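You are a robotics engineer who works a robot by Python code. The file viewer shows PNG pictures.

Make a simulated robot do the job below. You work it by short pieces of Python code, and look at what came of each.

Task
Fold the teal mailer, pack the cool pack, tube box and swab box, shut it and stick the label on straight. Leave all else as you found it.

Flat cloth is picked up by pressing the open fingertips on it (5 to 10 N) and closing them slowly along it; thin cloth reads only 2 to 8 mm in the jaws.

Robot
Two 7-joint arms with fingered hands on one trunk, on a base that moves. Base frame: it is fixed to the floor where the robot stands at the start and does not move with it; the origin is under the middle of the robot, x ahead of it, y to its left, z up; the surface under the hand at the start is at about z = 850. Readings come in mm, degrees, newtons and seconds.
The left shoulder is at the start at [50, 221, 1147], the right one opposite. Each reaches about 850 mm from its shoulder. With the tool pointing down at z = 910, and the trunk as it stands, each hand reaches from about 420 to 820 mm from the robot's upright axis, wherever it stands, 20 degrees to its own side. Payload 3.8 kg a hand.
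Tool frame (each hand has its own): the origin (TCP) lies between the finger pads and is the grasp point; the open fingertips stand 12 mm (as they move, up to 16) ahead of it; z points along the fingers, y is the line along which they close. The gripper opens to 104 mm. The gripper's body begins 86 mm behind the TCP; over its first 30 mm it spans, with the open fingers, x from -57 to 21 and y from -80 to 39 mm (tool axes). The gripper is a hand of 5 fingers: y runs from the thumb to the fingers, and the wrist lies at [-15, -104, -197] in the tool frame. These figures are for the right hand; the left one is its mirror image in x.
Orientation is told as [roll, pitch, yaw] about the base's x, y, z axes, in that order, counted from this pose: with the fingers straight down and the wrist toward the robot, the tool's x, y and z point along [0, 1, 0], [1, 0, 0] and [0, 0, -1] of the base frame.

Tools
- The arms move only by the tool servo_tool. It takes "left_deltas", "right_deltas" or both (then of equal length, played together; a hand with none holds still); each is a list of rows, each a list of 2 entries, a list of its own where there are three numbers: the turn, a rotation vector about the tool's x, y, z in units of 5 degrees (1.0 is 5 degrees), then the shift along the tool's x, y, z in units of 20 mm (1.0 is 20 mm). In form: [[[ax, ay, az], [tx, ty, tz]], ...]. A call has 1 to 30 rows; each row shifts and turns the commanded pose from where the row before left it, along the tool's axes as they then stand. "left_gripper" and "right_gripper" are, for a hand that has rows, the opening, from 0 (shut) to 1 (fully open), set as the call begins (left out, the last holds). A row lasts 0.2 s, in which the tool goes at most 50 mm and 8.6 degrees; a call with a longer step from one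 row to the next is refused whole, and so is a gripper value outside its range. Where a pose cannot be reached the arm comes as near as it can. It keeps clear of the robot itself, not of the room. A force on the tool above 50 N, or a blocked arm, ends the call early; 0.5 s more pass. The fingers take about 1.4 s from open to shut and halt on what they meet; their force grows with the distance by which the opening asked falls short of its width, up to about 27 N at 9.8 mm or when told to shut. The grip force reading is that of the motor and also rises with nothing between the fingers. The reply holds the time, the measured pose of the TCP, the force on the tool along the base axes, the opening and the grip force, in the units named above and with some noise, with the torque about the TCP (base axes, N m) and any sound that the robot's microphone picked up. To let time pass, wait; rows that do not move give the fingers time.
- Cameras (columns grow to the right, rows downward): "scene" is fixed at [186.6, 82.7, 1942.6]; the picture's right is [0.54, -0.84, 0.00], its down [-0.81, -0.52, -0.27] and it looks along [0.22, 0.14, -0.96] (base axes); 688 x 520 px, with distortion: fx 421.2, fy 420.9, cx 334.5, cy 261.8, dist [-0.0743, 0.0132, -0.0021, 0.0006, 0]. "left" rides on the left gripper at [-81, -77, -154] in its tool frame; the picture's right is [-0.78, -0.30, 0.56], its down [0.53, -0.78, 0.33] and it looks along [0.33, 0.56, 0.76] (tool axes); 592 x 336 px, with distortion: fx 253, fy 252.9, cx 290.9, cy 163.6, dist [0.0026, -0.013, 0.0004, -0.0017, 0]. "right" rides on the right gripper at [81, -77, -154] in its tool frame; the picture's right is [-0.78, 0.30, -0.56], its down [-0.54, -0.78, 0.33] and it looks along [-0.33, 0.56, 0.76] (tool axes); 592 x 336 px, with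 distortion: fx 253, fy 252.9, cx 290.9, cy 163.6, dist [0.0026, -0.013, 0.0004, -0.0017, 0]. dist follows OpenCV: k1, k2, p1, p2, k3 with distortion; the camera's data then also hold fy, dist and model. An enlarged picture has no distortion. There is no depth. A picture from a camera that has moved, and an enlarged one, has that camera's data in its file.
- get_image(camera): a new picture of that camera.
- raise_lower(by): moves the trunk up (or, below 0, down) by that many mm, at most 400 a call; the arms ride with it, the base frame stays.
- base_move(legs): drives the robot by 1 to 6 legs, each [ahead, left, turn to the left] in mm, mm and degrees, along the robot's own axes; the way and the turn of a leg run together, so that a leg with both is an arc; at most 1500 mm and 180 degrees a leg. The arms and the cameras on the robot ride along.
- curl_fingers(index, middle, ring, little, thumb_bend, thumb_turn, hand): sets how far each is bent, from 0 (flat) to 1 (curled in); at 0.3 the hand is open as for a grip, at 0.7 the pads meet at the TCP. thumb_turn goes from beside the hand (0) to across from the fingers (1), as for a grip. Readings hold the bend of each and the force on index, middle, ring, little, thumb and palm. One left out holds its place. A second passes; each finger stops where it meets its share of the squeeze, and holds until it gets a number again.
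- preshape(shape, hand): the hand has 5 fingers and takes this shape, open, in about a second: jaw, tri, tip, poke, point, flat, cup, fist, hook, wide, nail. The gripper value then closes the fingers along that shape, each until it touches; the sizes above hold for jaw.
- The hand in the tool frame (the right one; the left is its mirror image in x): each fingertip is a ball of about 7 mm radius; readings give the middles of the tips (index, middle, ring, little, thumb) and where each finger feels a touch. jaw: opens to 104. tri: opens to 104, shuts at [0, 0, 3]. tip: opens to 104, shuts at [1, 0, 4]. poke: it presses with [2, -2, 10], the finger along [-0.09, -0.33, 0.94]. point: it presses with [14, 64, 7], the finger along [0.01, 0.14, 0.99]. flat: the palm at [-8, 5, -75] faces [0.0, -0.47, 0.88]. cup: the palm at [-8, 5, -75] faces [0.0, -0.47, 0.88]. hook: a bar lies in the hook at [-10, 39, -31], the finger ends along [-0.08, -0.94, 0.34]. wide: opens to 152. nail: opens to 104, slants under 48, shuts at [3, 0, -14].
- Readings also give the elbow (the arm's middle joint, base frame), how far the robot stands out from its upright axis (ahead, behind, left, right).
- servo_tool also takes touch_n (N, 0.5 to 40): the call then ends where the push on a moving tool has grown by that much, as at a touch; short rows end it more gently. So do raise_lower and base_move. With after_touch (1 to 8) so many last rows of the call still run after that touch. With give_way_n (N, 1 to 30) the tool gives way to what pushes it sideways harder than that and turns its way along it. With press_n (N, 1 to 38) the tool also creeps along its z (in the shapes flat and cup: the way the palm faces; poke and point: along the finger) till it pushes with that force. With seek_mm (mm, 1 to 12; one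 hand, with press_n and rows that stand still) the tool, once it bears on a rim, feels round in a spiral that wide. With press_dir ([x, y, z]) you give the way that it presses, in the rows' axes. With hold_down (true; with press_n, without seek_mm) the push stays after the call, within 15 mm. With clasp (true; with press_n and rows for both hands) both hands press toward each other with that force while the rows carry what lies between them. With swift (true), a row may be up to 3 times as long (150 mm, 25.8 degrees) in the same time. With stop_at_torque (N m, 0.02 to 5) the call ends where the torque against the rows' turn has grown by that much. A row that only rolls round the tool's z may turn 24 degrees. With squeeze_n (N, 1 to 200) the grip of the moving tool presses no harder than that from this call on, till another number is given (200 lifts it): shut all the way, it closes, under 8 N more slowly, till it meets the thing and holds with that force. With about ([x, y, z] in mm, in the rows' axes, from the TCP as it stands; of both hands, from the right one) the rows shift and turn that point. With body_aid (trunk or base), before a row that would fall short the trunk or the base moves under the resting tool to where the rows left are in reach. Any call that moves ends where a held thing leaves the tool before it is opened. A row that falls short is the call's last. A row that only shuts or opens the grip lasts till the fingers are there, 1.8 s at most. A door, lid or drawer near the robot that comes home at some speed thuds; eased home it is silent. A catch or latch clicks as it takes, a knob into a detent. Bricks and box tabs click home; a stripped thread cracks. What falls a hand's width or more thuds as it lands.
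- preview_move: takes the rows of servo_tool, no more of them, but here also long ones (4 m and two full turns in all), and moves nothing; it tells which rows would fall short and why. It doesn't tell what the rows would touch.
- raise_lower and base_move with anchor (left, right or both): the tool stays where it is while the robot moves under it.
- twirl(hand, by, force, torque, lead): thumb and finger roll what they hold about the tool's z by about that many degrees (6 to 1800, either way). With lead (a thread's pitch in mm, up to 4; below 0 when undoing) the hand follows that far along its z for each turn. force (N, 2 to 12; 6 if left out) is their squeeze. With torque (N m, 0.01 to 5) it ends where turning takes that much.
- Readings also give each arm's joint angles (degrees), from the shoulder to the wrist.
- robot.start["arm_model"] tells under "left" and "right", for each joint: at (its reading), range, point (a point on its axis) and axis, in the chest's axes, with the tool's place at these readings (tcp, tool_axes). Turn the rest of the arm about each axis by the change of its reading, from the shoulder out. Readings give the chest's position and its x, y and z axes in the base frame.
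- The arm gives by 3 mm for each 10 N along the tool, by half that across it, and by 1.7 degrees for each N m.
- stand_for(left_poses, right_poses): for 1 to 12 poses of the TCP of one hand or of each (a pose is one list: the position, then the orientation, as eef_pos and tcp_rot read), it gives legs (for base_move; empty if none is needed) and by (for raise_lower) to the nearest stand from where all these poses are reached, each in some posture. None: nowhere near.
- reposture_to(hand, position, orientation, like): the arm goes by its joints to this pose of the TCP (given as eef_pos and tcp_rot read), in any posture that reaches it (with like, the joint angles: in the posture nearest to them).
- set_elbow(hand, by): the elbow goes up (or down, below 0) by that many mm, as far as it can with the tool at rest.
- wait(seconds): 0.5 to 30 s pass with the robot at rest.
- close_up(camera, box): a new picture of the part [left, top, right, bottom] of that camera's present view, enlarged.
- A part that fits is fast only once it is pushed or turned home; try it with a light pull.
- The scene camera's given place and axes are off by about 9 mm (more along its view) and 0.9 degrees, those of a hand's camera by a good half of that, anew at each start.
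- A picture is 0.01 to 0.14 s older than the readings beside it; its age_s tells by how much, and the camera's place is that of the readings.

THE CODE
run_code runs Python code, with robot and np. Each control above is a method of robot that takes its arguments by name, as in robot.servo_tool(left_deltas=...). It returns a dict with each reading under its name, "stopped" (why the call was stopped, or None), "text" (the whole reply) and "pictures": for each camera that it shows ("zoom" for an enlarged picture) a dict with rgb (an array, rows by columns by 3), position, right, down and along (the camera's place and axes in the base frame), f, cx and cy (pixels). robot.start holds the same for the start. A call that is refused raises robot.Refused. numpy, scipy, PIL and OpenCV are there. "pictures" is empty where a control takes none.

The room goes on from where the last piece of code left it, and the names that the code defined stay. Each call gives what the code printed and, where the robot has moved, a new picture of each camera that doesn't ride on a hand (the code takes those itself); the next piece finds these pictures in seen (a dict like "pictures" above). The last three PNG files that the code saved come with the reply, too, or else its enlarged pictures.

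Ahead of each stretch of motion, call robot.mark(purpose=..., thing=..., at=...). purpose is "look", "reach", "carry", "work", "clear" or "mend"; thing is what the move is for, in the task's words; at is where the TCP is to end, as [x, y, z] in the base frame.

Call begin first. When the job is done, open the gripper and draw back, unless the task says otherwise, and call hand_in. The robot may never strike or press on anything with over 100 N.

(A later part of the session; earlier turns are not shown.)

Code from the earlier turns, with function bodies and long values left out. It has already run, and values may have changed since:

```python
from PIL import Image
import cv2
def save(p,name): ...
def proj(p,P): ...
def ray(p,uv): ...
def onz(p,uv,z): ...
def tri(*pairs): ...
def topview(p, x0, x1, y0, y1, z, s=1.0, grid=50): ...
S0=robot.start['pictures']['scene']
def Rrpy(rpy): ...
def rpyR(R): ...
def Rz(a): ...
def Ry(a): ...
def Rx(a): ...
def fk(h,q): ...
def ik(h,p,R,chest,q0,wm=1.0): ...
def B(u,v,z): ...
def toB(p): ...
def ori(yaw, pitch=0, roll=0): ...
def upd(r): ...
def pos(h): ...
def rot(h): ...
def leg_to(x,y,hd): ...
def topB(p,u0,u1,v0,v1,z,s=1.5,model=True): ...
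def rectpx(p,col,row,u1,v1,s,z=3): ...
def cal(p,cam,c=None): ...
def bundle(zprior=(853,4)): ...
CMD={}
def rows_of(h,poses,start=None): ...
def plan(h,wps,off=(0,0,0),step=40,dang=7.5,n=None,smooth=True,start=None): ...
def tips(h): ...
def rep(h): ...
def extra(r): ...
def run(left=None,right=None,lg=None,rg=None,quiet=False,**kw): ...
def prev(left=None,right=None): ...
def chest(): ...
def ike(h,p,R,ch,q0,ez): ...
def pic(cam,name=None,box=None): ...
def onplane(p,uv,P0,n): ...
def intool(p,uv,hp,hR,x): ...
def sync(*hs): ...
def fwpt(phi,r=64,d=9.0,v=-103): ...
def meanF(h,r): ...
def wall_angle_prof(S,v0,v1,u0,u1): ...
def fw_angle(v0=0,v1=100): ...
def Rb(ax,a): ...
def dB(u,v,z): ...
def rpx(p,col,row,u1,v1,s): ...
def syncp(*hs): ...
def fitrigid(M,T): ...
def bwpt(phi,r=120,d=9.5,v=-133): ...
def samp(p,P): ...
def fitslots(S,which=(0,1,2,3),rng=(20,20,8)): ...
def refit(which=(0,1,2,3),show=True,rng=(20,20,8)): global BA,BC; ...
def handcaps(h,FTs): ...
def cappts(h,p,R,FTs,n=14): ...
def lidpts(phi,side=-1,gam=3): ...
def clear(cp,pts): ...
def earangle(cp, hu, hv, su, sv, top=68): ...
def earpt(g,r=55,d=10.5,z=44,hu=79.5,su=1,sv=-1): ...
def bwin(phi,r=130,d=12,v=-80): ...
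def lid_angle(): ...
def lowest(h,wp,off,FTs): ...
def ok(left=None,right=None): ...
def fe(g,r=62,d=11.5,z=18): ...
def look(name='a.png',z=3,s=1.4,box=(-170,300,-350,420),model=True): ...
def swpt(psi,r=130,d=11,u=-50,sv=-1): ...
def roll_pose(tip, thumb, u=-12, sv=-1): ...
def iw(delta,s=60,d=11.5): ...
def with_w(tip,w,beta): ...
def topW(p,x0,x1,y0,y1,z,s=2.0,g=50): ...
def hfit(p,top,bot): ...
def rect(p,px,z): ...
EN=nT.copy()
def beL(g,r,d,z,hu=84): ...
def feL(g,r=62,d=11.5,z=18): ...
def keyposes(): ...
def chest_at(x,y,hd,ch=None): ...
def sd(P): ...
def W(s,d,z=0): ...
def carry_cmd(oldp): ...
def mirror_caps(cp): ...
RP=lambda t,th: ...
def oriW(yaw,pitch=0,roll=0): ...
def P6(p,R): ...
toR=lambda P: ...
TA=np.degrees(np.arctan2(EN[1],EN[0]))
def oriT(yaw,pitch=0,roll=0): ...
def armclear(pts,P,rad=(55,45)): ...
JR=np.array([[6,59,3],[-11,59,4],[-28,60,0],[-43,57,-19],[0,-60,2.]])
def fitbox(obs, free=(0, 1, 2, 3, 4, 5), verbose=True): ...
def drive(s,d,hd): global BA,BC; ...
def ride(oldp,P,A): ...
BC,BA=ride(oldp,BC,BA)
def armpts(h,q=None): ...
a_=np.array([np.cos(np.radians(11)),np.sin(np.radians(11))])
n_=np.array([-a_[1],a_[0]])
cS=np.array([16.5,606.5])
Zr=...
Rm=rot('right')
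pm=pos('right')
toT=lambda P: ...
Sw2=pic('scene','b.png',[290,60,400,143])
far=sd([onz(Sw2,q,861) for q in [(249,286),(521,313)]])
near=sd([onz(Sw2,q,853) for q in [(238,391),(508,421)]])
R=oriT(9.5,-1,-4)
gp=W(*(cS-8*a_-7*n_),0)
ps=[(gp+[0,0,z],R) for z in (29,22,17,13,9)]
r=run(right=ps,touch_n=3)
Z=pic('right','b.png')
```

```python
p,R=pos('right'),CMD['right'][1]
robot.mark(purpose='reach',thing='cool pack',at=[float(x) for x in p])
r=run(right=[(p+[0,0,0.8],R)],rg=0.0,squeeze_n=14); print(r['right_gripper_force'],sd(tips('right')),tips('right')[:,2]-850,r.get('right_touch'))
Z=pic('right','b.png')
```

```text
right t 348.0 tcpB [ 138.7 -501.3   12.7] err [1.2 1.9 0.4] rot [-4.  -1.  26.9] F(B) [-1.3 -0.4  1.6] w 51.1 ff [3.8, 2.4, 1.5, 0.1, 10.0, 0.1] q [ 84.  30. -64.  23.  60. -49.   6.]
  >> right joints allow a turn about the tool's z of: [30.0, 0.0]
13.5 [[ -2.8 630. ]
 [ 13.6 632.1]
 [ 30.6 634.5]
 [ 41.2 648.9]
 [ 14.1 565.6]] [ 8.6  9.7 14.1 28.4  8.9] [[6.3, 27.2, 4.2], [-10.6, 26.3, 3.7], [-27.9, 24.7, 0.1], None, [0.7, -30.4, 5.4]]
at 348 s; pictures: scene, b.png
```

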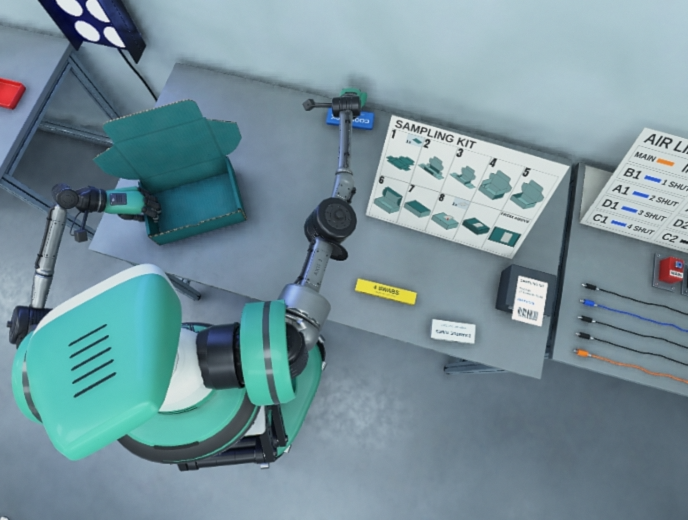

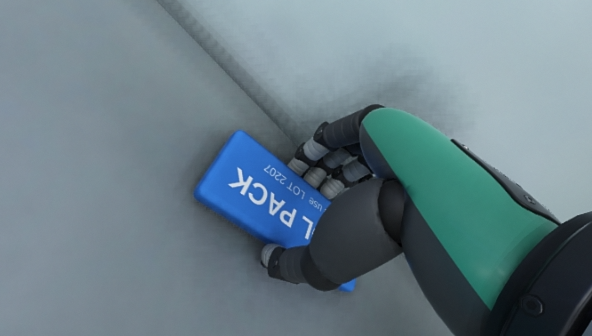

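```python
syncp('right'); p,R=CMD['right']; Rb0=ori(0,-1,-4)
wp=[(p+[0,0,14]-np.r_[EN*4,0],R,14),(W(0,550,62),R,32),(W(-50,420,108),oriT(16,-1,-4)),(B(-15,-230,118),ori(-10,-1,-4)),(B(-8,-110,118),ori(-3,-1,-4)),(B(8,-12,112),Rb0,35)]
ps=plan('right',wp,step=45)
for p_,R_ in ps[6:]: print(toB(p_).round(),min(clear(cappts('right',p_,R_,JR*[1,.6,1]),lidpts(85.5,-1,14)).items(),key=lambda a:a[1]),end=' | ')
if ok(right=ps):
    robot.mark(purpose='carry',thing='cool pack',at=[float(x) for x in B(12,-4,16)])
    r=run(right=ps); print(r.get('right_touch'))
    Z=pic('right','b.png'); S=look()
```

```text
[  14. -325.  110.] ('cam', 106) | [   2. -283.  114.] ('palmI', 95) | [ -11. -242.  117.] ('palmI', 69) | [ -13. -199.  118.] ('idx', 50) | [ -11. -156.  118.] ('idx', 47) | [  -8. -112.  118.] ('ring', 49) | [ -3. -79. 116.] ('idx', 50) | [  3. -45. 114.] ('idx', 45) | [  8. -12. 112.] ('idx', 39) | 15 rows: ['every row is in reach']
right t 351.6 tcpB [ 12.3 -11.5 111.2] err [ 4.3  0.5 -0.8] rot [-3.9 -1.3 50.9] F(B) [-0.2 -0.1 -1.3] w 48.7 ff [6.7, 4.8, 2.0, 0.1, 13.5, 0.0] q [ 83.  25. -73. 108.  44. -91.  62.]
  >> right joints allow a turn about the tool's z of: [140.0, -160.0]
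[[6.7, 27.7, 4.0], [-11.0, 27.5, 3.4], [-27.6, 26.0, -0.4], None, [-1.1, -28.7, 2.9]]
at 352 s; pictures: scene, b.png, a.png
```

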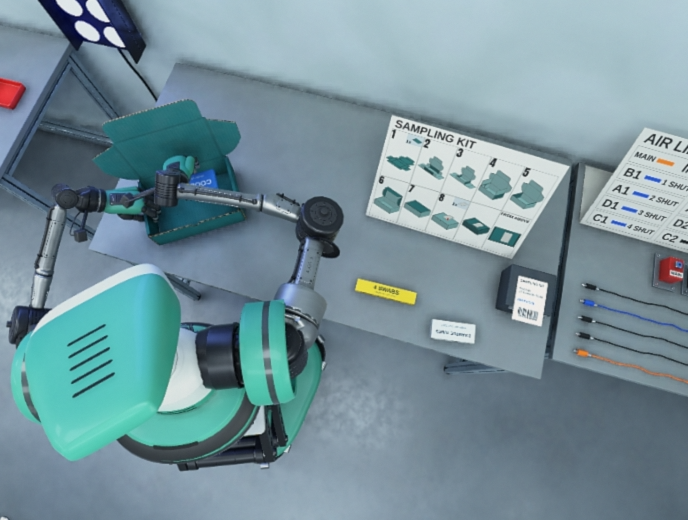

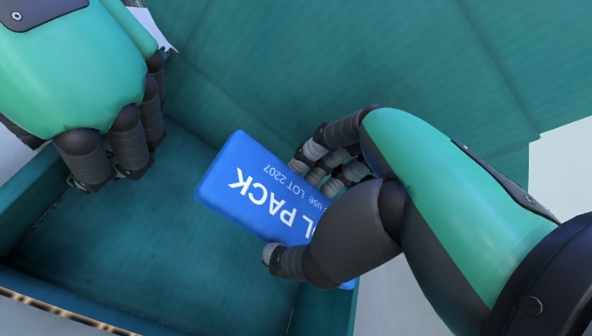

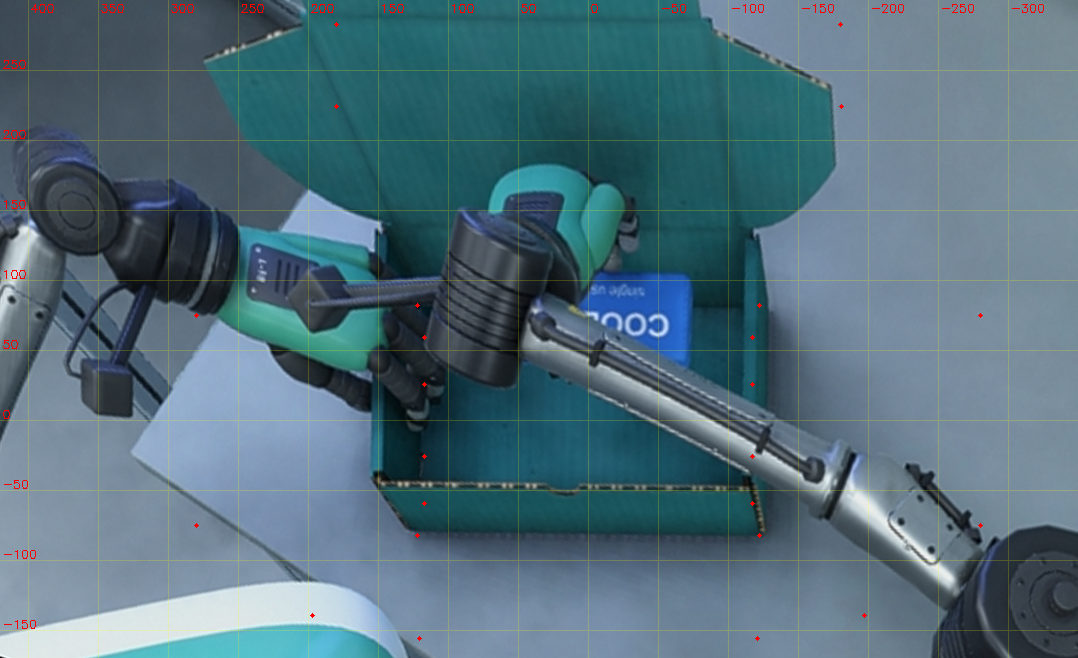

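```python
syncp('right')
ps=plan('right',[(B(12,-6,45),Rb0,34),(B(12,-6,22),Rb0,20)])
r=run(right=ps)
if not r['stopped'] and np.linalg.norm(r['right_ft_force'])<4:
    syncp('right'); p,R=CMD['right']; p=B(12,-6,toB(p)[2])
    r=run(right=[(p-[0,0,dz],R) for dz in (4,7,10)],touch_n=3); print(r.get('right_touch'))
    p,R=pos('right'),CMD['right'][1]; syncp('right')
    robot.mark(purpose='clear',thing='cool pack',at=[float(x) for x in B(-10,-200,118)])
    r=run(right=[(p+[0,0,0.5],R)]*2,rg=68/104,squeeze_n=200); print(r.get('right_touch'))
    ps=plan('right',[(p+[0,0,30],R,28),(B(6,-14,100),ori(0),38),(B(-4,-80,120),ori(-1)),(B(-15,-200,118),ori(-4))],step=45)
    r=run(right=ps)
S=look(); Z=pic('right','b.png')
```

```text
right t 352.8 tcpB [11.2 -7.2 26.3] err [-0.8 -1.2  4.3] rot [-3.7 -1.1 50.9] F(B) [ 0.8  0.5 -2.1] w 48.4 ff [6.7, 4.4, 2.0, 0.0, 13.1, 0.1] q [ 76.  26. -80. 106.  35. -83.  66.]
  >> right joints allow a turn about the tool's z of: [130.0, -170.0]
right t 354.1 tcpB [12.5 -5.6 15.6] err [0. 0. 0.] rot [-3.7 -1.1 50.9] F(B) [0.5 0.2 0.6] w 48.4 ff [6.8, 4.7, 2.2, 0.1, 13.4, 0.1] q [ 76.  25. -80. 105.  34. -82.  66.]
STOPPED stopped in row 3 (right hand): the force on the tool changed by as much as was asked; the commanded pose now lies on the row's line, as far along as the tool got
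  >> right joints allow a turn about the tool's z of: [140.0, -160.0]
  >> stopped in row 3 (right hand): the force on the tool changed by as much as was asked; the commanded pose now lies on the row's line, as far along as the tool got
[[6.4, 27.2, 4.7], [-10.9, 27.3, 3.9], [-26.5, 26.0, -0.1], None, [-0.3, -29.3, 3.1]]
right t 355.6 tcpB [12.4 -6.2 16.4] err [-0.1 -0.6  0.3] rot [-3.7 -1.1 50.9] F(B) [-0.4 -0.2 -0.6] w 69.8 ff [0.1, 0.0, 0.1, 0.0, 0.0, 0.0] q [ 76.  25. -80. 105.  34. -82.  66.]
  >> right joints allow a turn about the tool's z of: [140.0, -160.0]
None
right t 357.5 tcpB [ -18.3 -196.9  118.6] err [-3.3  3.1  0.6] rot [-0.3 -0.2 47.3] F(B) [ 0.1  0.5 -0.1] w 69.0 ff [0.0, 0.1, 0.0, 0.0, 0.0, 0.1] q [ 76.  58. -62. 119.  56. -78.  49.]
  >> right joints allow a turn about the tool's z of: [150.0, -200.0]
at 358 s; pictures: scene, a.png, b.png
```

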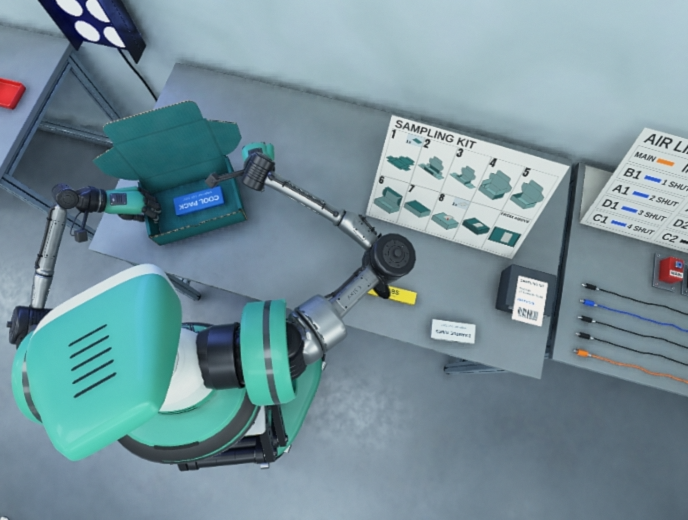

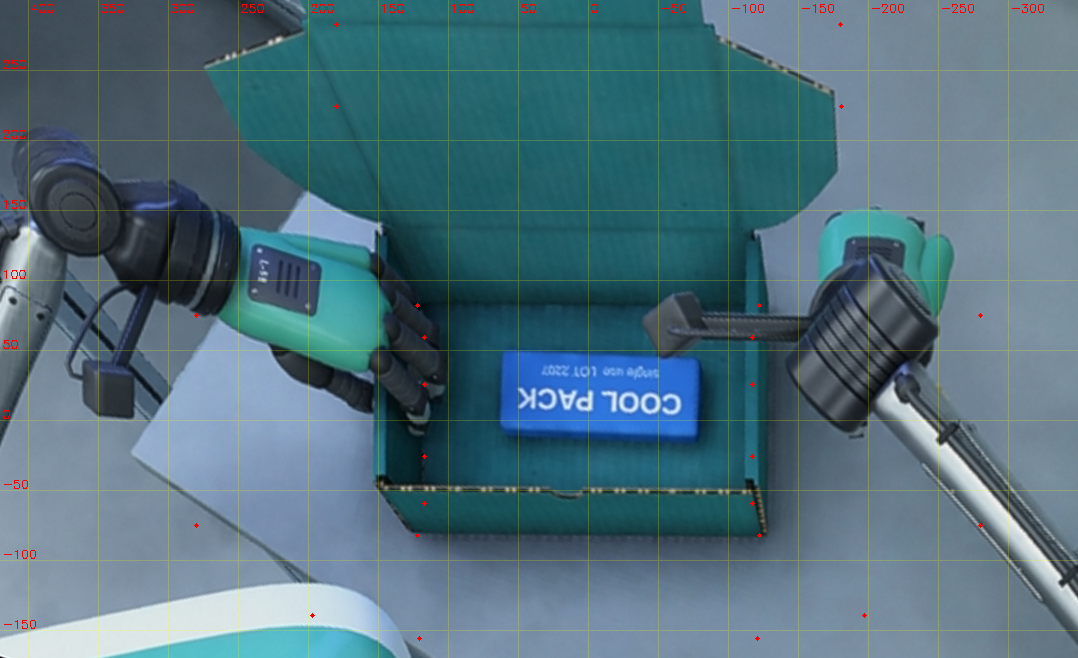

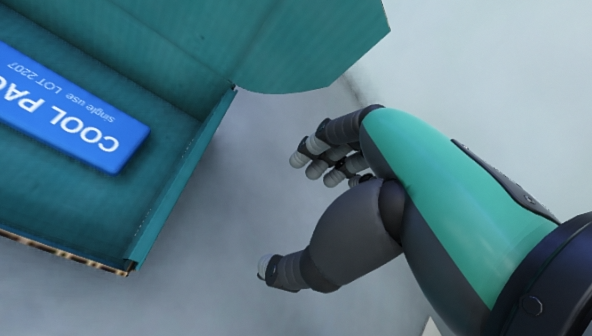

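```python
HU,HZ=88.0,76.0
def lidP(phi,r,n=0,v=0):
    a=np.radians(phi); return np.array([HU-r*np.sin(a)-n*np.cos(a),v,HZ+r*np.cos(a)-n*np.sin(a)])
def flapP(phi,gam,r,w,sv): g=np.radians(gam); return lidP(phi,r,w*np.sin(g),sv*(116+w*np.cos(g)))
def tuckP(phi,th,a,d=0,v=0): t=np.radians(th); return lidP(phi,160+a*np.cos(t)+d*np.sin(t),a*np.sin(t)-d*np.cos(t),v)
def lidmesh(phi,gL,gR,th,parts='ldt'):
    P=[]
    if 'l' in parts: P+=[lidP(phi,r,0,v) for r in np.arange(0,161,8) for v in np.arange(-116,117,8)]
    if 'd' in parts:
        for sv,g in ((1,gL),(-1,gR)):
            for r in np.arange(2,154,6):
                dep=np.interp(r,[2,5,20,40,70,130,153],[0,12,35,52,68,68,0]); P+=[flapP(phi,g,r,w,sv) for w in list(np.arange(0,dep,6))+[dep]]
    if 't' in parts:
        for a in np.arange(0,71,5):
            hw=np.interp(a,[0,45,60,70],[110,106,98,80]); P+=[tuckP(phi,th,a,0,v) for v in list(np.arange(-hw,hw,6))+[hw]]
    return np.array(P)
WALL=np.array([(u,sv*v,80.) for u in np.arange(-84,85,6) for sv in(1,-1) for v in (120,126)]+[(-83.5,v,75.) for v in np.arange(-124,125,6)])
def flapR(psi,tau,sv):
    p,t=np.radians(psi),np.radians(tau); y=np.array([np.cos(p),sv*np.sin(p),0]); z=np.array([np.sin(p),-sv*np.cos(p),0])*np.cos(t)+np.array([0,0,-np.sin(t)])
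    return Rz(BA)@np.c_[np.cross(y,z),y,z]
JS=np.array([[6,10,4],[-11,10,4],[-27,11,0],[-42,13,-12],[0,-9,3.]])
OFF=np.array([0,0,3.])
def flap_pose(phi,gam,psi,tau,sv,r=112,w=54): R=flapR(psi,tau,sv); return (B(*flapP(phi,gam,r,w,sv))-R@OFF,R)
seq=[(-4.5,0,5,35),(-4.5,30,22,38),(-4,60,42,42),(0,99,66,44),(20,99,66,33),(38,99,66,22)]
BCs,BAs=BC.copy(),BA
for dist in (490,530):
    rp=W(-20,-355); ch=chest_at(rp[0],rp[1],TA); BC=W(-20,-355+dist); BA=TA; print('dist',dist)
    for h,sv in (('right',-1),('left',1)):
        q=np.array([40,50,-20,110,80,-80,-20.]); m_=np.array([-sv,1,1])
        for k in seq:
            p,R=flap_pose(*k,sv); q,e,m,pts=ik(h,p,R,ch,q); cp=cappts(h,p,R,JS*m_)
            print(' ',h,k,round(e),round(m),q.round(),'wrist',toB(pts[5]).round(),'elb',toB(pts[3]).round(),min(clear(cp,lidmesh(k[0],0,0,66,'lt')).items(),key=lambda a:a[1]),min(clear(cp,WALL).items(),key=lambda a:a[1]))
    q=np.array([80,40,-60,110,50,-80,40.])
    for th,pi in ((0,0),(50,-35),(108,-75)):
        R=ori(0,pi); p=B(*tuckP(-4.5,th,57,0,-15)); q,e,m,pts=ik('right',p,R,ch,q); print('  tuck',th,round(e),round(m),q.round(),toB(pts[5]).round(),toB(pts[3]).round())
    for p,R,nm in [(B(-16,-30,186),ori(0,18),'roof'),(B(-40,-30,122),ori(0,-23),'roof2'),(W(439,55,12),oriT(8),'tube'),(W(247,110,9),oriT(2),'swab'),(W(591,130,75),oriT(0,-85),'label'),(B(-50,0,100),ori(0,-70),'lab put')]:
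        q,e,m,pts=ik('right',p,R,ch,np.array([70,45,-50,110,60,-80,20.])); print('  ',nm,round(e),round(m),q.round(),toB(pts[3]).round())
BC,BA=BCs,BAs
```

```text
dist 490
  right (-4.5, 0, 5, 35) 0 40 [ 44.  51. -20. 104.  79. -56.  50.] wrist [ -22. -333.  290.] elb [-301. -446.  156.] ('idx', 43) ('ring', 101)
  right (-4.5, 30, 22, 38) 0 21 [ 43.  61. -26. 123.  54. -55.  88.] wrist [ -90. -279.  301.] elb [-327. -475.  185.] ('idx', 40) ('ring', 99)
  right (-4, 60, 42, 42) 0 11 [ 57.  56. -43. 133.  31. -81. 118.] wrist [-135. -191.  314.] elb [-287. -457.  194.] ('idx', 38) ('ring', 92)
  right (0, 99, 66, 44) 0 7 [  95.   42.  -83.  128.   35. -108.  156.] wrist [-149.  -75.  316.] elb [-199. -399.  286.] ('th', 35) ('lit', 80)
  right (20, 99, 66, 33) 0 2 [  53.   38.  -59.  139.   -5. -113.  141.] wrist [-204.  -84.  259.] elb [-251. -384.  133.] ('th', 25) ('lit', 48)
  right (38, 99, 66, 22) 0 2 [ 11.  23. -42. 142. -42. -87. 127.] wrist [-240.  -90.  193.] elb [-401. -320.   20.] ('th', 17) ('lit', 10)
  left (-4.5, 0, 5, 35) 0 40 [ 43.  52. -20. 104.  81. -56.  49.] wrist [-22. 333. 290.] elb [-305.  440.  159.] ('idx', 43) ('ring', 101)
  left (-4.5, 30, 22, 38) 0 22 [ 42.  63. -25. 122.  55. -54.  87.] wrist [-90. 279. 301.] elb [-333.  470.  189.] ('idx', 40) ('ring', 99)
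  left (-4, 60, 42, 42) 0 11 [ 55.  58. -41. 133.  32. -80. 117.] wrist [-135.  191.  314.] elb [-295.  453.  194.] ('idx', 38) ('ring', 92)
  left (0, 99, 66, 44) 0 7 [  93.   44.  -82.  129.   34. -108.  155.] wrist [-149.   75.  316.] elb [-205.  398.  281.] ('th', 35) ('lit', 80)
  left (20, 99, 66, 33) 0 4 [  53.   40.  -58.  140.   -3. -111.  142.] wrist [-204.   84.  259.] elb [-255.  386.  138.] ('th', 25) ('lit', 48)
  left (38, 99, 66, 22) 0 1 [ 13.  28. -42. 143. -39. -89. 130.] wrist [-240.   90.  192.] elb [-391.  334.   31.] ('th', 17) ('lit', 10)
  tuck 0 0 20 [107.  17. -69.  79.  62. -95.  56.] [  1. -30. 490.] [-154. -286.  352.]
  tuck 50 0 25 [112.  32. -89. 119.  33. -88.  88.] [-139.  -30.  377.] [-182. -356.  362.]
  tuck 108 0 21 [ 60.  32. -79. 123. -53. -83.  84.] [-172.  -30.  172.] [-223. -354.  139.]
   roof 0 29 [119.  30. -95. 102.  90. -86.  72.] [-185. -347.  387.]
   roof2 0 8 [  69.   33.  -73.  136.   10. -104.   78.] [-206. -362.  176.]
   tube 0 27 [ 39. 111. -59. 117.  93. -22.   4.] [-466. -507.  374.]
   swab 0 16 [ 45.  78. -51. 128.  45. -61.  54.] [-371. -506.  239.]
   label 0 43 [ -8.  71. -16.  66.  65.  72.  19.] [-439. -499.  189.]
   lab put 0 21 [ 11.  22. -61. 123. -89. -63.  82.] [-410. -309.   16.]
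dist 530
  right (-4.5, 0, 5, 35) 0 50 [ 52.  46. -26.  94.  80. -56.  46.] wrist [ -22. -333.  290.] elb [-311. -428.  162.] ('idx', 43) ('ring', 101)
  right (-4.5, 30, 22, 38) 0 30 [ 51.  56. -33. 114.  54. -54.  84.] wrist [ -90. -279.  301.] elb [-339. -460.  185.] ('idx', 40) ('ring', 99)
  right (-4, 60, 42, 42) 0 20 [ 59.  51. -44. 124.  30. -79. 114.] wrist [-135. -191.  314.] elb [-308. -440.  186.] ('idx', 38) ('ring', 92)
  right (0, 99, 66, 44) 0 8 [  86.   39.  -74.  120.   28. -107.  147.] wrist [-149.  -75.  316.] elb [-235. -386.  252.] ('th', 35) ('lit', 80)
  right (20, 99, 66, 33) 0 8 [  50.   34.  -53.  132.   -7. -107.  135.] wrist [-204.  -84.  259.] elb [-291. -368.  118.] ('th', 25) ('lit', 48)
  right (38, 99, 66, 22) 0 8 [ 17.  22. -40. 136. -37. -86. 127.] wrist [-240.  -90.  193.] elb [-409. -318.   26.] ('th', 17) ('lit', 10)
  left (-4.5, 0, 5, 35) 0 50 [ 51.  46. -24.  94.  80. -57.  45.] wrist [-22. 333. 290.] elb [-313.  420.  161.] ('idx', 43) ('ring', 101)
  left (-4.5, 30, 22, 38) 0 31 [ 49.  57. -31. 113.  55. -54.  82.] wrist [-90. 279. 301.] elb [-343.  452.  182.] ('idx', 40) ('ring', 99)
  left (-4, 60, 42, 42) 0 19 [ 58.  53. -42. 125.  31. -78. 113.] wrist [-135.  191.  314.] elb [-315.  436.  187.] ('idx', 38) ('ring', 92)
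  left (0, 99, 66, 44) 0 9 [  85.   41.  -74.  121.   28. -106.  146.] wrist [-149.   75.  316.] elb [-240.  385.  251.] ('th', 35) ('lit', 80)
  left (20, 99, 66, 33) 0 10 [  44.   32.  -47.  133.  -10. -105.  130.] wrist [-204.   84.  259.] elb [-307.  352.   98.] ('th', 25) ('lit', 48)
  left (38, 99, 66, 22) 0 8 [ 10.  16. -33. 136. -39. -80. 121.] wrist [-240.   90.  192.] elb [-439.  280.   12.] ('th', 17) ('lit', 10)
  tuck 0 0 27 [111.  14. -76.  67.  66. -88.  51.] [  1. -30. 490.] [-195. -266.  370.]
  tuck 50 0 31 [106.  30. -85. 112.  29. -84.  82.] [-139.  -30.  377.] [-213. -348.  337.]
  tuck 108 0 28 [ 69.  31. -83. 116. -48. -82.  90.] [-172.  -30.  172.] [-243. -352.  169.]
   roof 0 30 [116.  27. -94.  93.  89. -85.  66.] [-215. -331.  380.]
   roof2 0 15 [ 80.  35. -81. 129.  18. -96.  84.] [-232. -371.  223.]
   tube 0 27 [ 39. 111. -59. 117.  93. -22.   4.] [-506. -507.  374.]
   swab 0 16 [ 45.  78. -51. 128.  45. -61.  54.] [-411. -506.  239.]
   label 0 43 [ -8.  71. -16.  66.  65.  72.  19.] [-479. -499.  189.]
   lab put 0 26 [ 18.  22. -61. 118. -83. -64.  83.] [-412. -309.   22.]
at 358 s; pictures: none, as the robot has not moved
```

```python
robot.mark(purpose='reach',thing='tube box (the mailer slides along in the left hand)',at=[float(x) for x in W(439,55,12)])
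r,oldp=drive(-20,-390,TA)
BC,BA=ride(oldp,BC,BA); print(sd(BC),BA); rep('left'); rep('right'); print(sd(pos('right')))
S=look(); Z1=pic('scene','b.png',[345,262,490,371]); Z=pic('right','c.png')
```

```text
leg [-154.2  -72.5  -22.5]
None 359.5 [-110.5, 200.8, 16.9] [ -19.6 -384.3]
[-35.5 117.4] 28.565257920428813
left t 359.5 tcpB [-12.8 128.2  34.9] err [-3.3  2.8  2.4] rot [ -0.8  -8.5 -67.6] F(B) [0.4 0.3 0. ] w 9.4 ff [13.5, 5.8, 1.4, 0.0, 21.1, 0.0] q [ 37.  41. -23. 104.  88. -84. -51.]
right t 359.5 tcpB [ -21.3 -194.2  120.6] err [-6.3  5.8  2.6] rot [-0.3  0.  24.5] F(B) [ 0.6 -0.1 -0.3] w 69.0 ff [0.1, 0.1, 0.1, 0.0, 0.0, 0.1] q [ 77.  58. -62. 118.  56. -79.  49.]
[159.  135.3]
at 359 s; pictures: scene, a.png, b.png, c.png
```

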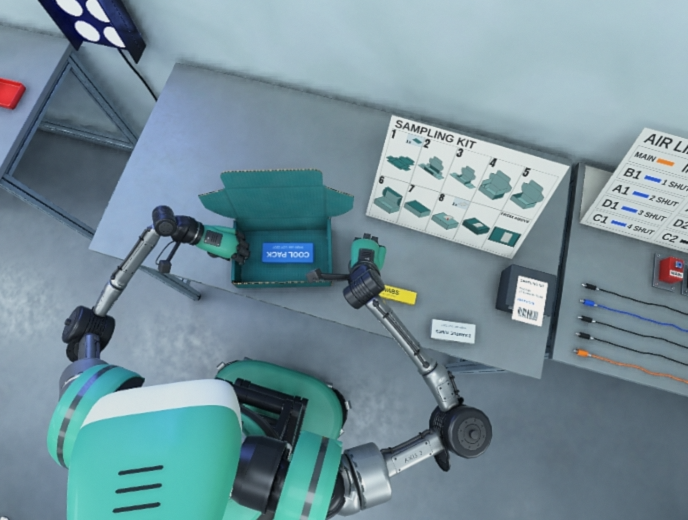

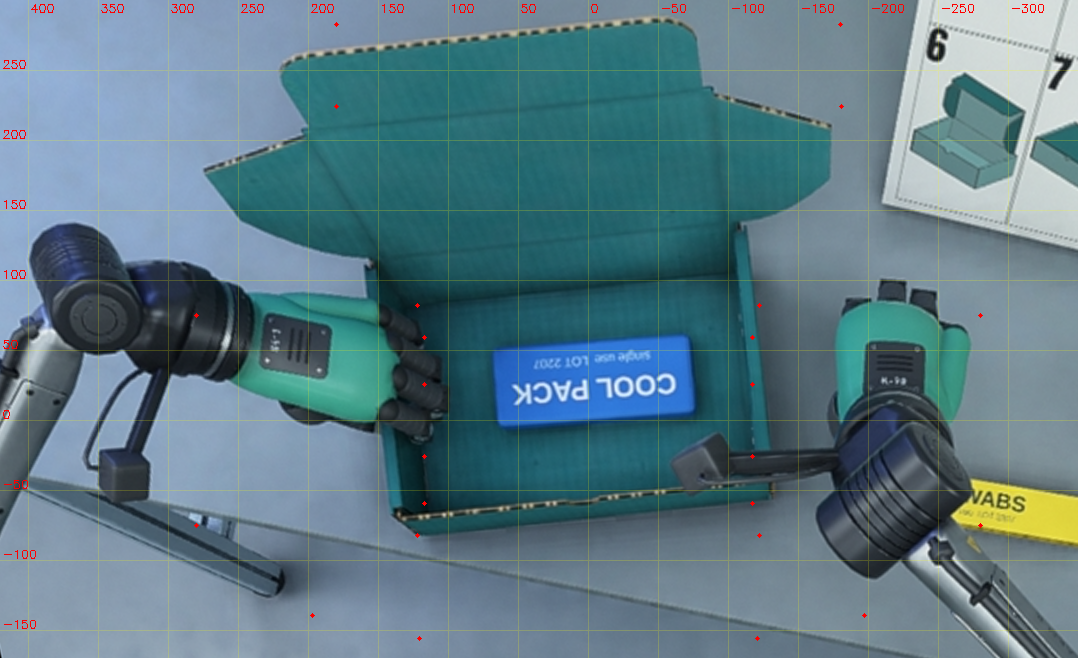

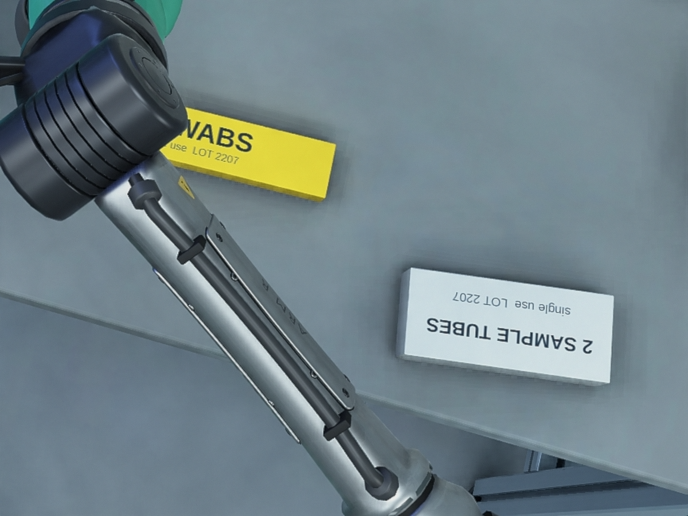

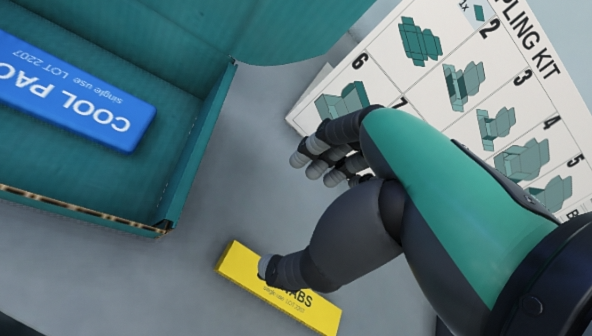

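```python
from scipy.optimize import minimize
def boxpic():
    c=proj(cal(S0,'scene'),B(20,0,60)); return pic('scene',None,[c[0]-95,c[1]-78,c[0]+95,c[1]+66])
def autofit(S,rng=(18,12,9),closed=False,show='a.png',phi=-4.5,gL=0,gR=14,th=0,apply=True):
    global BC,BA
    cb=toB(np.array(S['position']))
    e_in=[];e_out=[]
    for v in np.arange(-115,116,5): e_in+=[(-85+1.2,v,1.5)]; e_out+=[(-85-2.0,v,0)]
    for sv in (1,-1):
        z=0.5 if cb[1]*sv>128 else 80
        for u in np.arange(-78,79,3): e_in+=[(u,sv*(128-1.5),z)]; e_out+=[(u,sv*(128+2.0),z)]
    e_in=np.array(e_in,float); e_out=np.array(e_out,float); top=np.array([(-84.5,v,76) for v in np.arange(-120,121,3) if abs(v)>14],float)
    def sc(x):
        T=lambda P:(P@Rz(x[2]).T+np.array([x[0],x[1],0]))@Rz(BA).T+BC
        teal=lambda c:np.clip((c[:,1]-c[:,0])/(c[:,1]+10),0,0.7); ct=samp(S,T(top))
        return -(teal(samp(S,T(e_in)))-teal(samp(S,T(e_out)))).mean()+0.4*teal(ct).mean()
    best=min((sc((a,b,c)),a,b,c) for a in np.arange(-rng[0],rng[0]+.1,2) for b in np.arange(-rng[1],rng[1]+.1,2) for c in np.arange(-rng[2],rng[2]+.1,1))
    s=minimize(sc,best[1:],method='Nelder-Mead',options=dict(initial_simplex=np.array(best[1:])+np.array([[0,0,0],[1,0,0],[0,1,0],[0,0,.5]]),xatol=.05,fatol=.001))
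    print('autofit',s.x.round(1),round(s.fun,2))
    if apply: BC=B(s.x[0],s.x[1],0); BA+=s.x[2]
    if show: overlay(S,show,phi,gL,gR,th)
    return s.x
def outline(phi,gL,gR,th):
    Ls=[[(-85,-128,0),(-85,128,0),(85,128,0),(85,-128,0),(-85,-128,0)],[(-84.5,-123,76),(-84.5,123,76)]]+[[(-82,sv*128,81),(82,sv*128,81),(82,sv*118,81),(-82,sv*118,81)] for sv in (1,-1)]
    Ls+=[[lidP(phi,0,0,-116),lidP(phi,160,0,-116),lidP(phi,160,0,116),lidP(phi,0,0,116),lidP(phi,0,0,-116)]]
    for sv,g in ((1,gL),(-1,gR)): Ls+=[[flapP(phi,g,r_,w,sv) for r_,w in zip([2,5,20,40,70,130,153],[0,12,35,52,68,68,0])]]
    Ls+=[[tuckP(phi,th,a,0,v) for a,v in [(0,-110),(45,-106),(60,-98),(70,-80),(70,80),(60,98),(45,106),(0,110)]]]
    return Ls
def overlay(S,name,phi=-4.5,gL=0,gR=14,th=0,k=1.6):
    im=cv2.resize(np.asarray(S['rgb']).astype(np.uint8),None,fx=k,fy=k,interpolation=cv2.INTER_CUBIC)
    for L_ in outline(phi,gL,gR,th):
        for a,b in zip(L_[:-1],L_[1:]):
            a,b=np.array(a,float),np.array(b,float); n=max(int(np.linalg.norm(b-a)/7),1)
            for t_ in np.linspace(0,1,n+1):
                q=(proj(S,B(*(a+(b-a)*t_)))+0.5)*k-0.5
                if np.all(np.abs(q)<5000): cv2.circle(im,(int(round(q[0])),int(round(q[1]))),1,(255,0,0),-1)
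    Image.fromarray(im).save(name)
S=boxpic(); autofit(S); print(sd(BC),BA-TA); rep('left')
```

```text
autofit [11.7  1.6  6.3] -0.16
[-39.5 128.6] 17.767201891442003
left t 359.5 tcpB [-10.5 128.5  34.9] err [-3.   3.2  2.4] rot [ -0.8  -8.5 -67.6] F(B) [0.4 0.2 0. ] w 9.4 ff [13.5, 5.8, 1.4, 0.0, 21.1, 0.0] q [ 37.  41. -23. 104.  88. -84. -51.]
at 359 s; pictures: a.png
```

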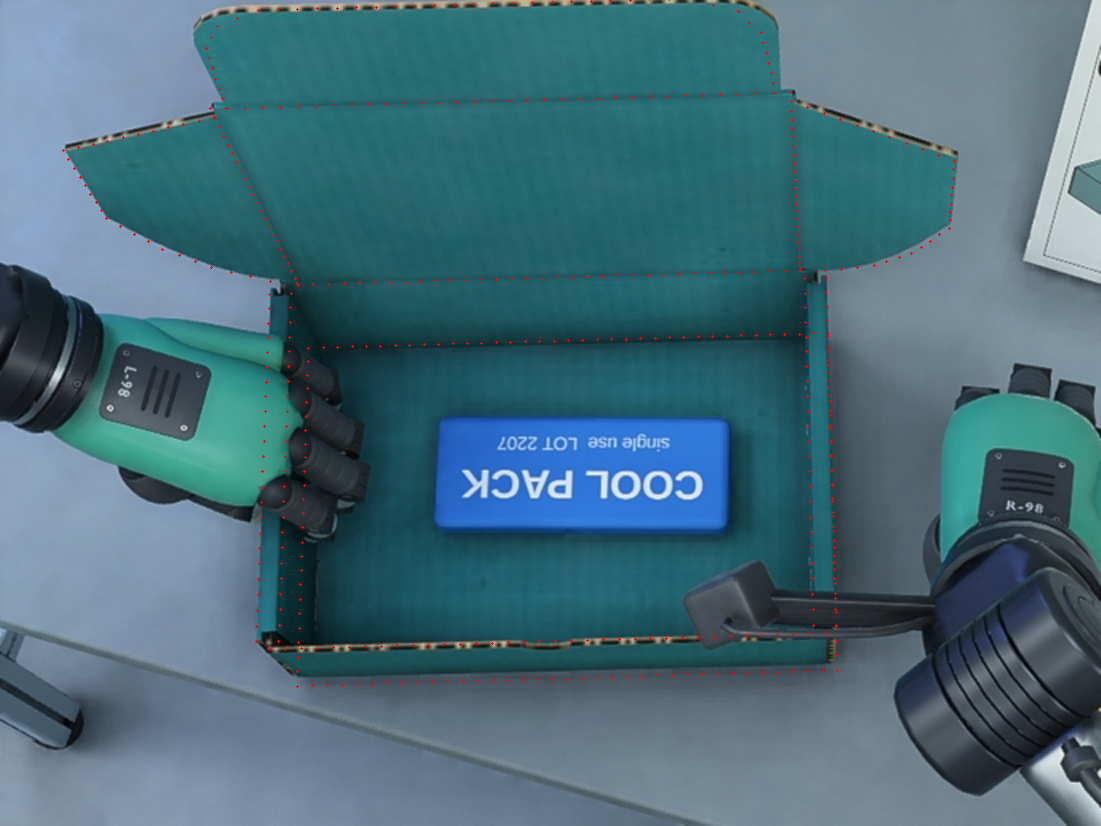

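```python
TU=rect(Z1,[(411,267),(613,295),(610,382),(405,354)],873); SW=rect(Z1,[(62,77),(336,143),(326,197),(49,130)],866)
tuC=TU.mean(0); tuY=25.5
syncp('left','right'); pl,Rl_=CMD['left']; pl=pl-[0,0,1.0]; offc=Rl_.T@(BC-pl)
BCn=W(-28,168); dA=-16.0
Lp=plan('left',[(BCn,Rz(dA)@Rl_)],off=offc,n=9,start=(pl,Rl_))
Rt=oriW(tuY); tg=np.r_[tuC[:2],850]+Rt@np.array([6,0,0])
Rp=plan('right',[(W(330,90,100),oriW(24.8)),(tg+[0,0,52],Rt,35)],step=46)
print(len(Lp),len(Rp))
if ok(Lp,Rp):
    robot.mark(purpose='reach',thing='tube box',at=[float(x) for x in tg+[0,0,15]])
    r=run(Lp,Rp,rg=78/104)
    BC=BCn.copy(); BA+=dA
    S=boxpic(); autofit(S); print(sd(BC),BA-TA); Z=pic('right','b.png'); Z1=pic('scene','c.png',[345,262,490,371])
```

```text
[[444.0, -49.0], [491.0, -150.0], [448.0, -171.0], [400.0, -70.0]] c [ 446.  -109.7  873. ] len 111.6 wid 47.8 yaw of short 25.299999999999997 25.8
[[431.0, 171.0], [484.0, 21.0], [454.0, 10.0], [401.0, 161.0]] c [442.3  90.7 866. ] len 159.8 wid 31.8 yaw of short 19.200000000000003 19.4
9 8
9 rows: ['every row is in reach']
left t 362.3 tcpB [ 61.  104.3  32.6] err [ 1.6  0.8 -1.3] rot [ -0.7  -9.  -83.4] F(B) [ 0.8 -0.1  1.1] w 8.4 ff [14.6, 4.9, 2.5, 1.3, 23.2, 0.0] q [ 57.  28. -31.  72.  89. -97. -73.]
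right t 362.3 tcpB [-214.5 -431.8   53.4] err [-0.3 -2.5  1.4] rot [-0.4 -0.2 25.8] F(B) [ 0.3 -0.1  0. ] w 79.3 ff [0.1, 0.0, 0.0, 0.1, 0.1, 0.1] q [ 63. 104. -67. 113.  91. -39.   2.]
  >> left joints allow a turn about the tool's z of: [100.0, -150.0]
  >> right joints allow a turn about the tool's z of: [160.0, -170.0]
autofit [-14.    2.   -6.1] -0.15
[-29.6 154. ] -4.355146305065965
at 362 s; pictures: scene, a.png, b.png, c.png
```

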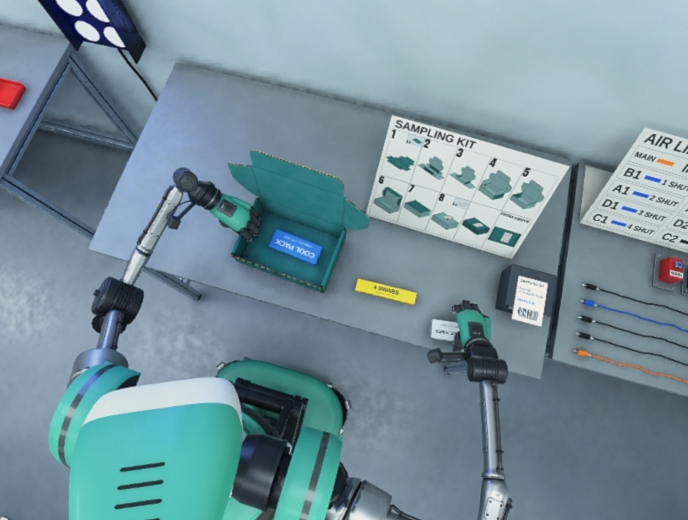

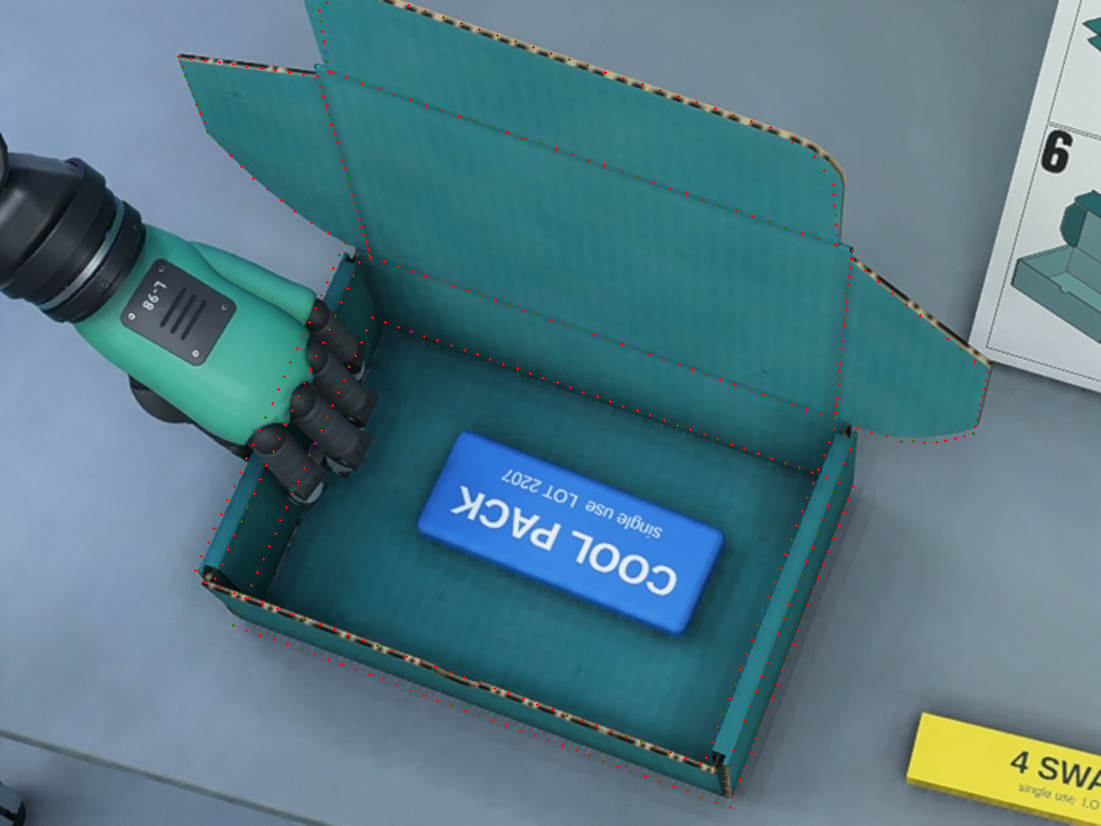

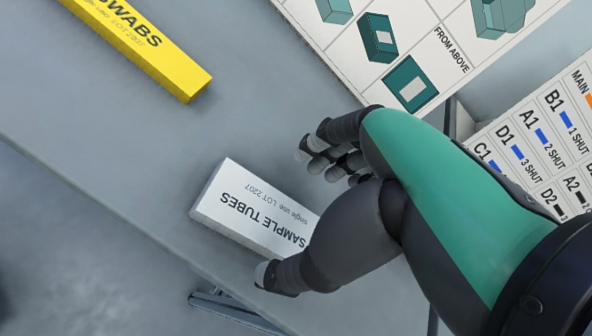

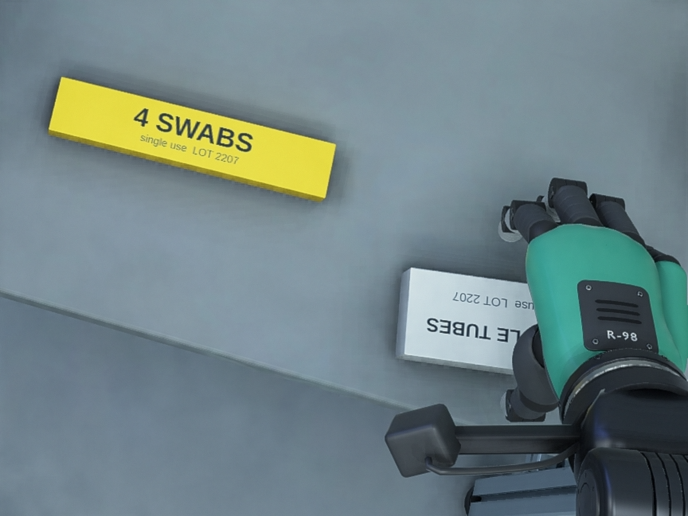

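```python
print(onz(Z,(226,157),873),TU[0],onz(Z,(194,207),873),TU[3])
syncp('right')
r=run(right=[(tg+[0,0,z],Rt) for z in (36,24,16.5,16)]); print(r.get('right_touch'),tips('right')[:,2]-850)
if not r['stopped'] and np.linalg.norm(r['right_ft_force'])<3:
    r=run(right=[CMD['right']],rg=0.0,squeeze_n=12); print(r.get('right_touch'),r['right_gripper_force'])
Z=pic('right','b.png')
```

```text
[444.5 -46.  873. ] [443.8 -48.9 873. ] [401.5 -64.7 873. ] [400.5 -69.6 873. ]
right t 363.3 tcpB [ -61.3 -468.5   15.7] err [ 1.6  1.9 -0.3] rot [-0.3  0.  25.7] F(B) [-0.1  1.1 -0.2] w 79.3 ff [0.0, 0.1, 0.0, 0.0, 0.0, 0.1] q [ 60. 102. -70. 112.  87. -34.   5.]
  >> right joints allow a turn about the tool's z of: [160.0, -170.0]
None [12.1 12.  14.8 29.1 12.5]
right t 365.3 tcpB [ -61.6 -468.4   15.9] err [ 1.3  1.9 -0.1] rot [-0.4 -0.1 25.8] F(B) [ 0.5 -0.8 -0.1] w 44.4 ff [1.4, 0.1, 0.9, 0.0, 2.4, 0.0] q [ 60. 102. -70. 112.  87. -34.   5.]
  >> right joints allow a turn about the tool's z of: [160.0, -170.0]
[[5.8, 19.2, 4.6], None, [-27.7, 18.3, 1.6], None, [0.1, -29.2, 2.7]] 12.0
at 365 s; pictures: scene, b.png
```

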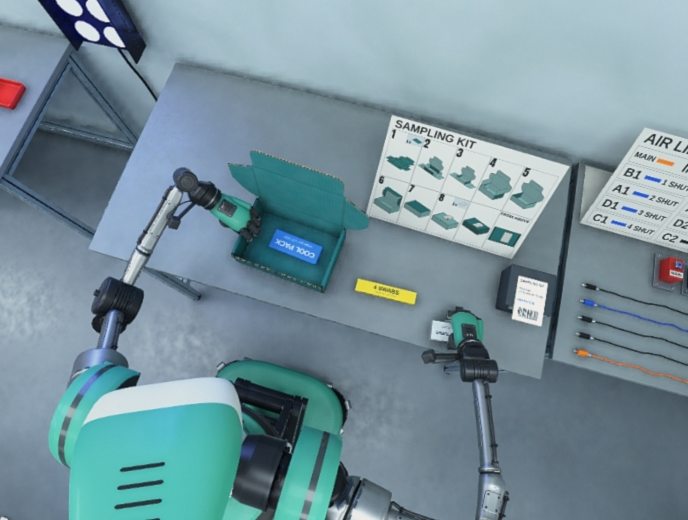

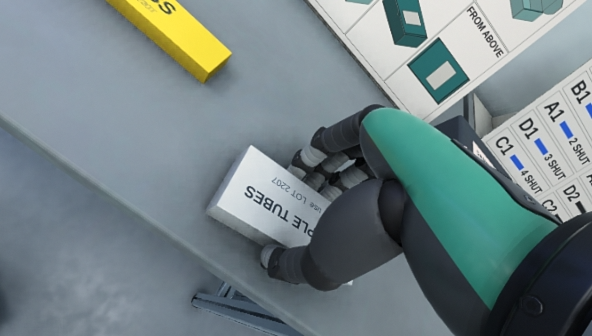

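```python
PK=toB(np.array([onz(S,np.array(q)/1.6,865) for q in [(463,430),(726,531),(683,634),(417,526)]])); pkC=PK.mean(0); a=PK[0]-PK[1]+PK[3]-PK[2]; pkY=np.degrees(np.arctan2(-a[0],a[1])); print(PK.round(1),pkC,pkY)
syncp('right'); p,R=CMD['right']; Rp_=ori(pkY); tp=B(pkC[0],pkC[1],0)+Rp_@np.array([6,3,0])
wp=[(p+[0,0,12],R,12),(p+dB(2,20,52),R,35),(B(-40,-300,108),ori(6)),(B(-8,-140,122),ori(0)),(tp+dB(-4,-20,118),Rp_),(tp+[0,0,92],Rp_,30)]
ps=plan('right',wp,step=46)
for p_,R_ in ps[6:]: print(toB(p_).round(),min(clear(cappts('right',p_,R_,JR*[1,.55,1]),lidmesh(-4.5,0,14,0)).items(),key=lambda a:a[1]),end=' | ')
if ok(right=ps):
    robot.mark(purpose='carry',thing='tube box',at=[float(x) for x in tp+[0,0,32]])
    r=run(right=ps); print(r.get('right_touch')); Z=pic('right','b.png')
    if not r['stopped']:
        T_=r['right_touch']; ym=(T_[0][1]+T_[4][1])/2; tp=B(pkC[0],pkC[1],0)+Rp_@np.array([6,-ym,0]); print(ym)
        syncp('right'); r=run(right=plan('right',[(tp+[0,0,58],Rp_,32),(tp+[0,0,38],Rp_,20)]))
        Z=pic('right','c.png')
```

```text
[[ 41.2  58.1  15. ]
 [ 37.6 -80.1  15. ]
 [-17.4 -79.2  15. ]
 [-11.8  60.   15. ]] [ 12.4 -10.3  15. ] -1.905968515917145
[ -29. -243.  113.] ('palmI', 78) | [ -20. -198.  117.] ('palmI', 54) | [ -11. -154.  121.] ('ring', 46) | [  -3. -109.  121.] ('ring', 45) | [  5. -64. 119.] ('idx', 45) | [ 12. -22. 115.] ('idx', 37) | [16. -4. 92.] ('idx', 32) | 13 rows: ['every row is in reach']
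right t 369.0 tcpB [18.5 -4.5 89.2] err [ 2.9 -0.1 -2.8] rot [-0.1  0.  10.8] F(B) [-0.1  0.6 -0.1] w 40.0 ff [5.5, 4.7, 2.1, 0.1, 12.3, 0.1] q [ 81.  20. -72.  96.  38. -94.  73.]
  >> right joints allow a turn about the tool's z of: [100.0, -140.0]
[[5.2, 20.0, 3.3], [-11.2, 20.0, 3.8], [-27.8, 18.7, -1.3], None, [-1.1, -27.4, 3.3]]
-3.6999999999999993
right t 369.9 tcpB [11.9 -4.9 39. ] err [-4.4 -0.5  1. ] rot [-0.2  0.  10.8] F(B) [-0.1 -0.5 -0.1] w 40.8 ff [5.7, 4.7, 1.5, 0.0, 12.1, 0.0] q [ 76.  20. -75.  96.  34. -90.  75.]
  >> right joints allow a turn about the tool's z of: [100.0, -150.0]
at 370 s; pictures: scene, b.png, c.png
```

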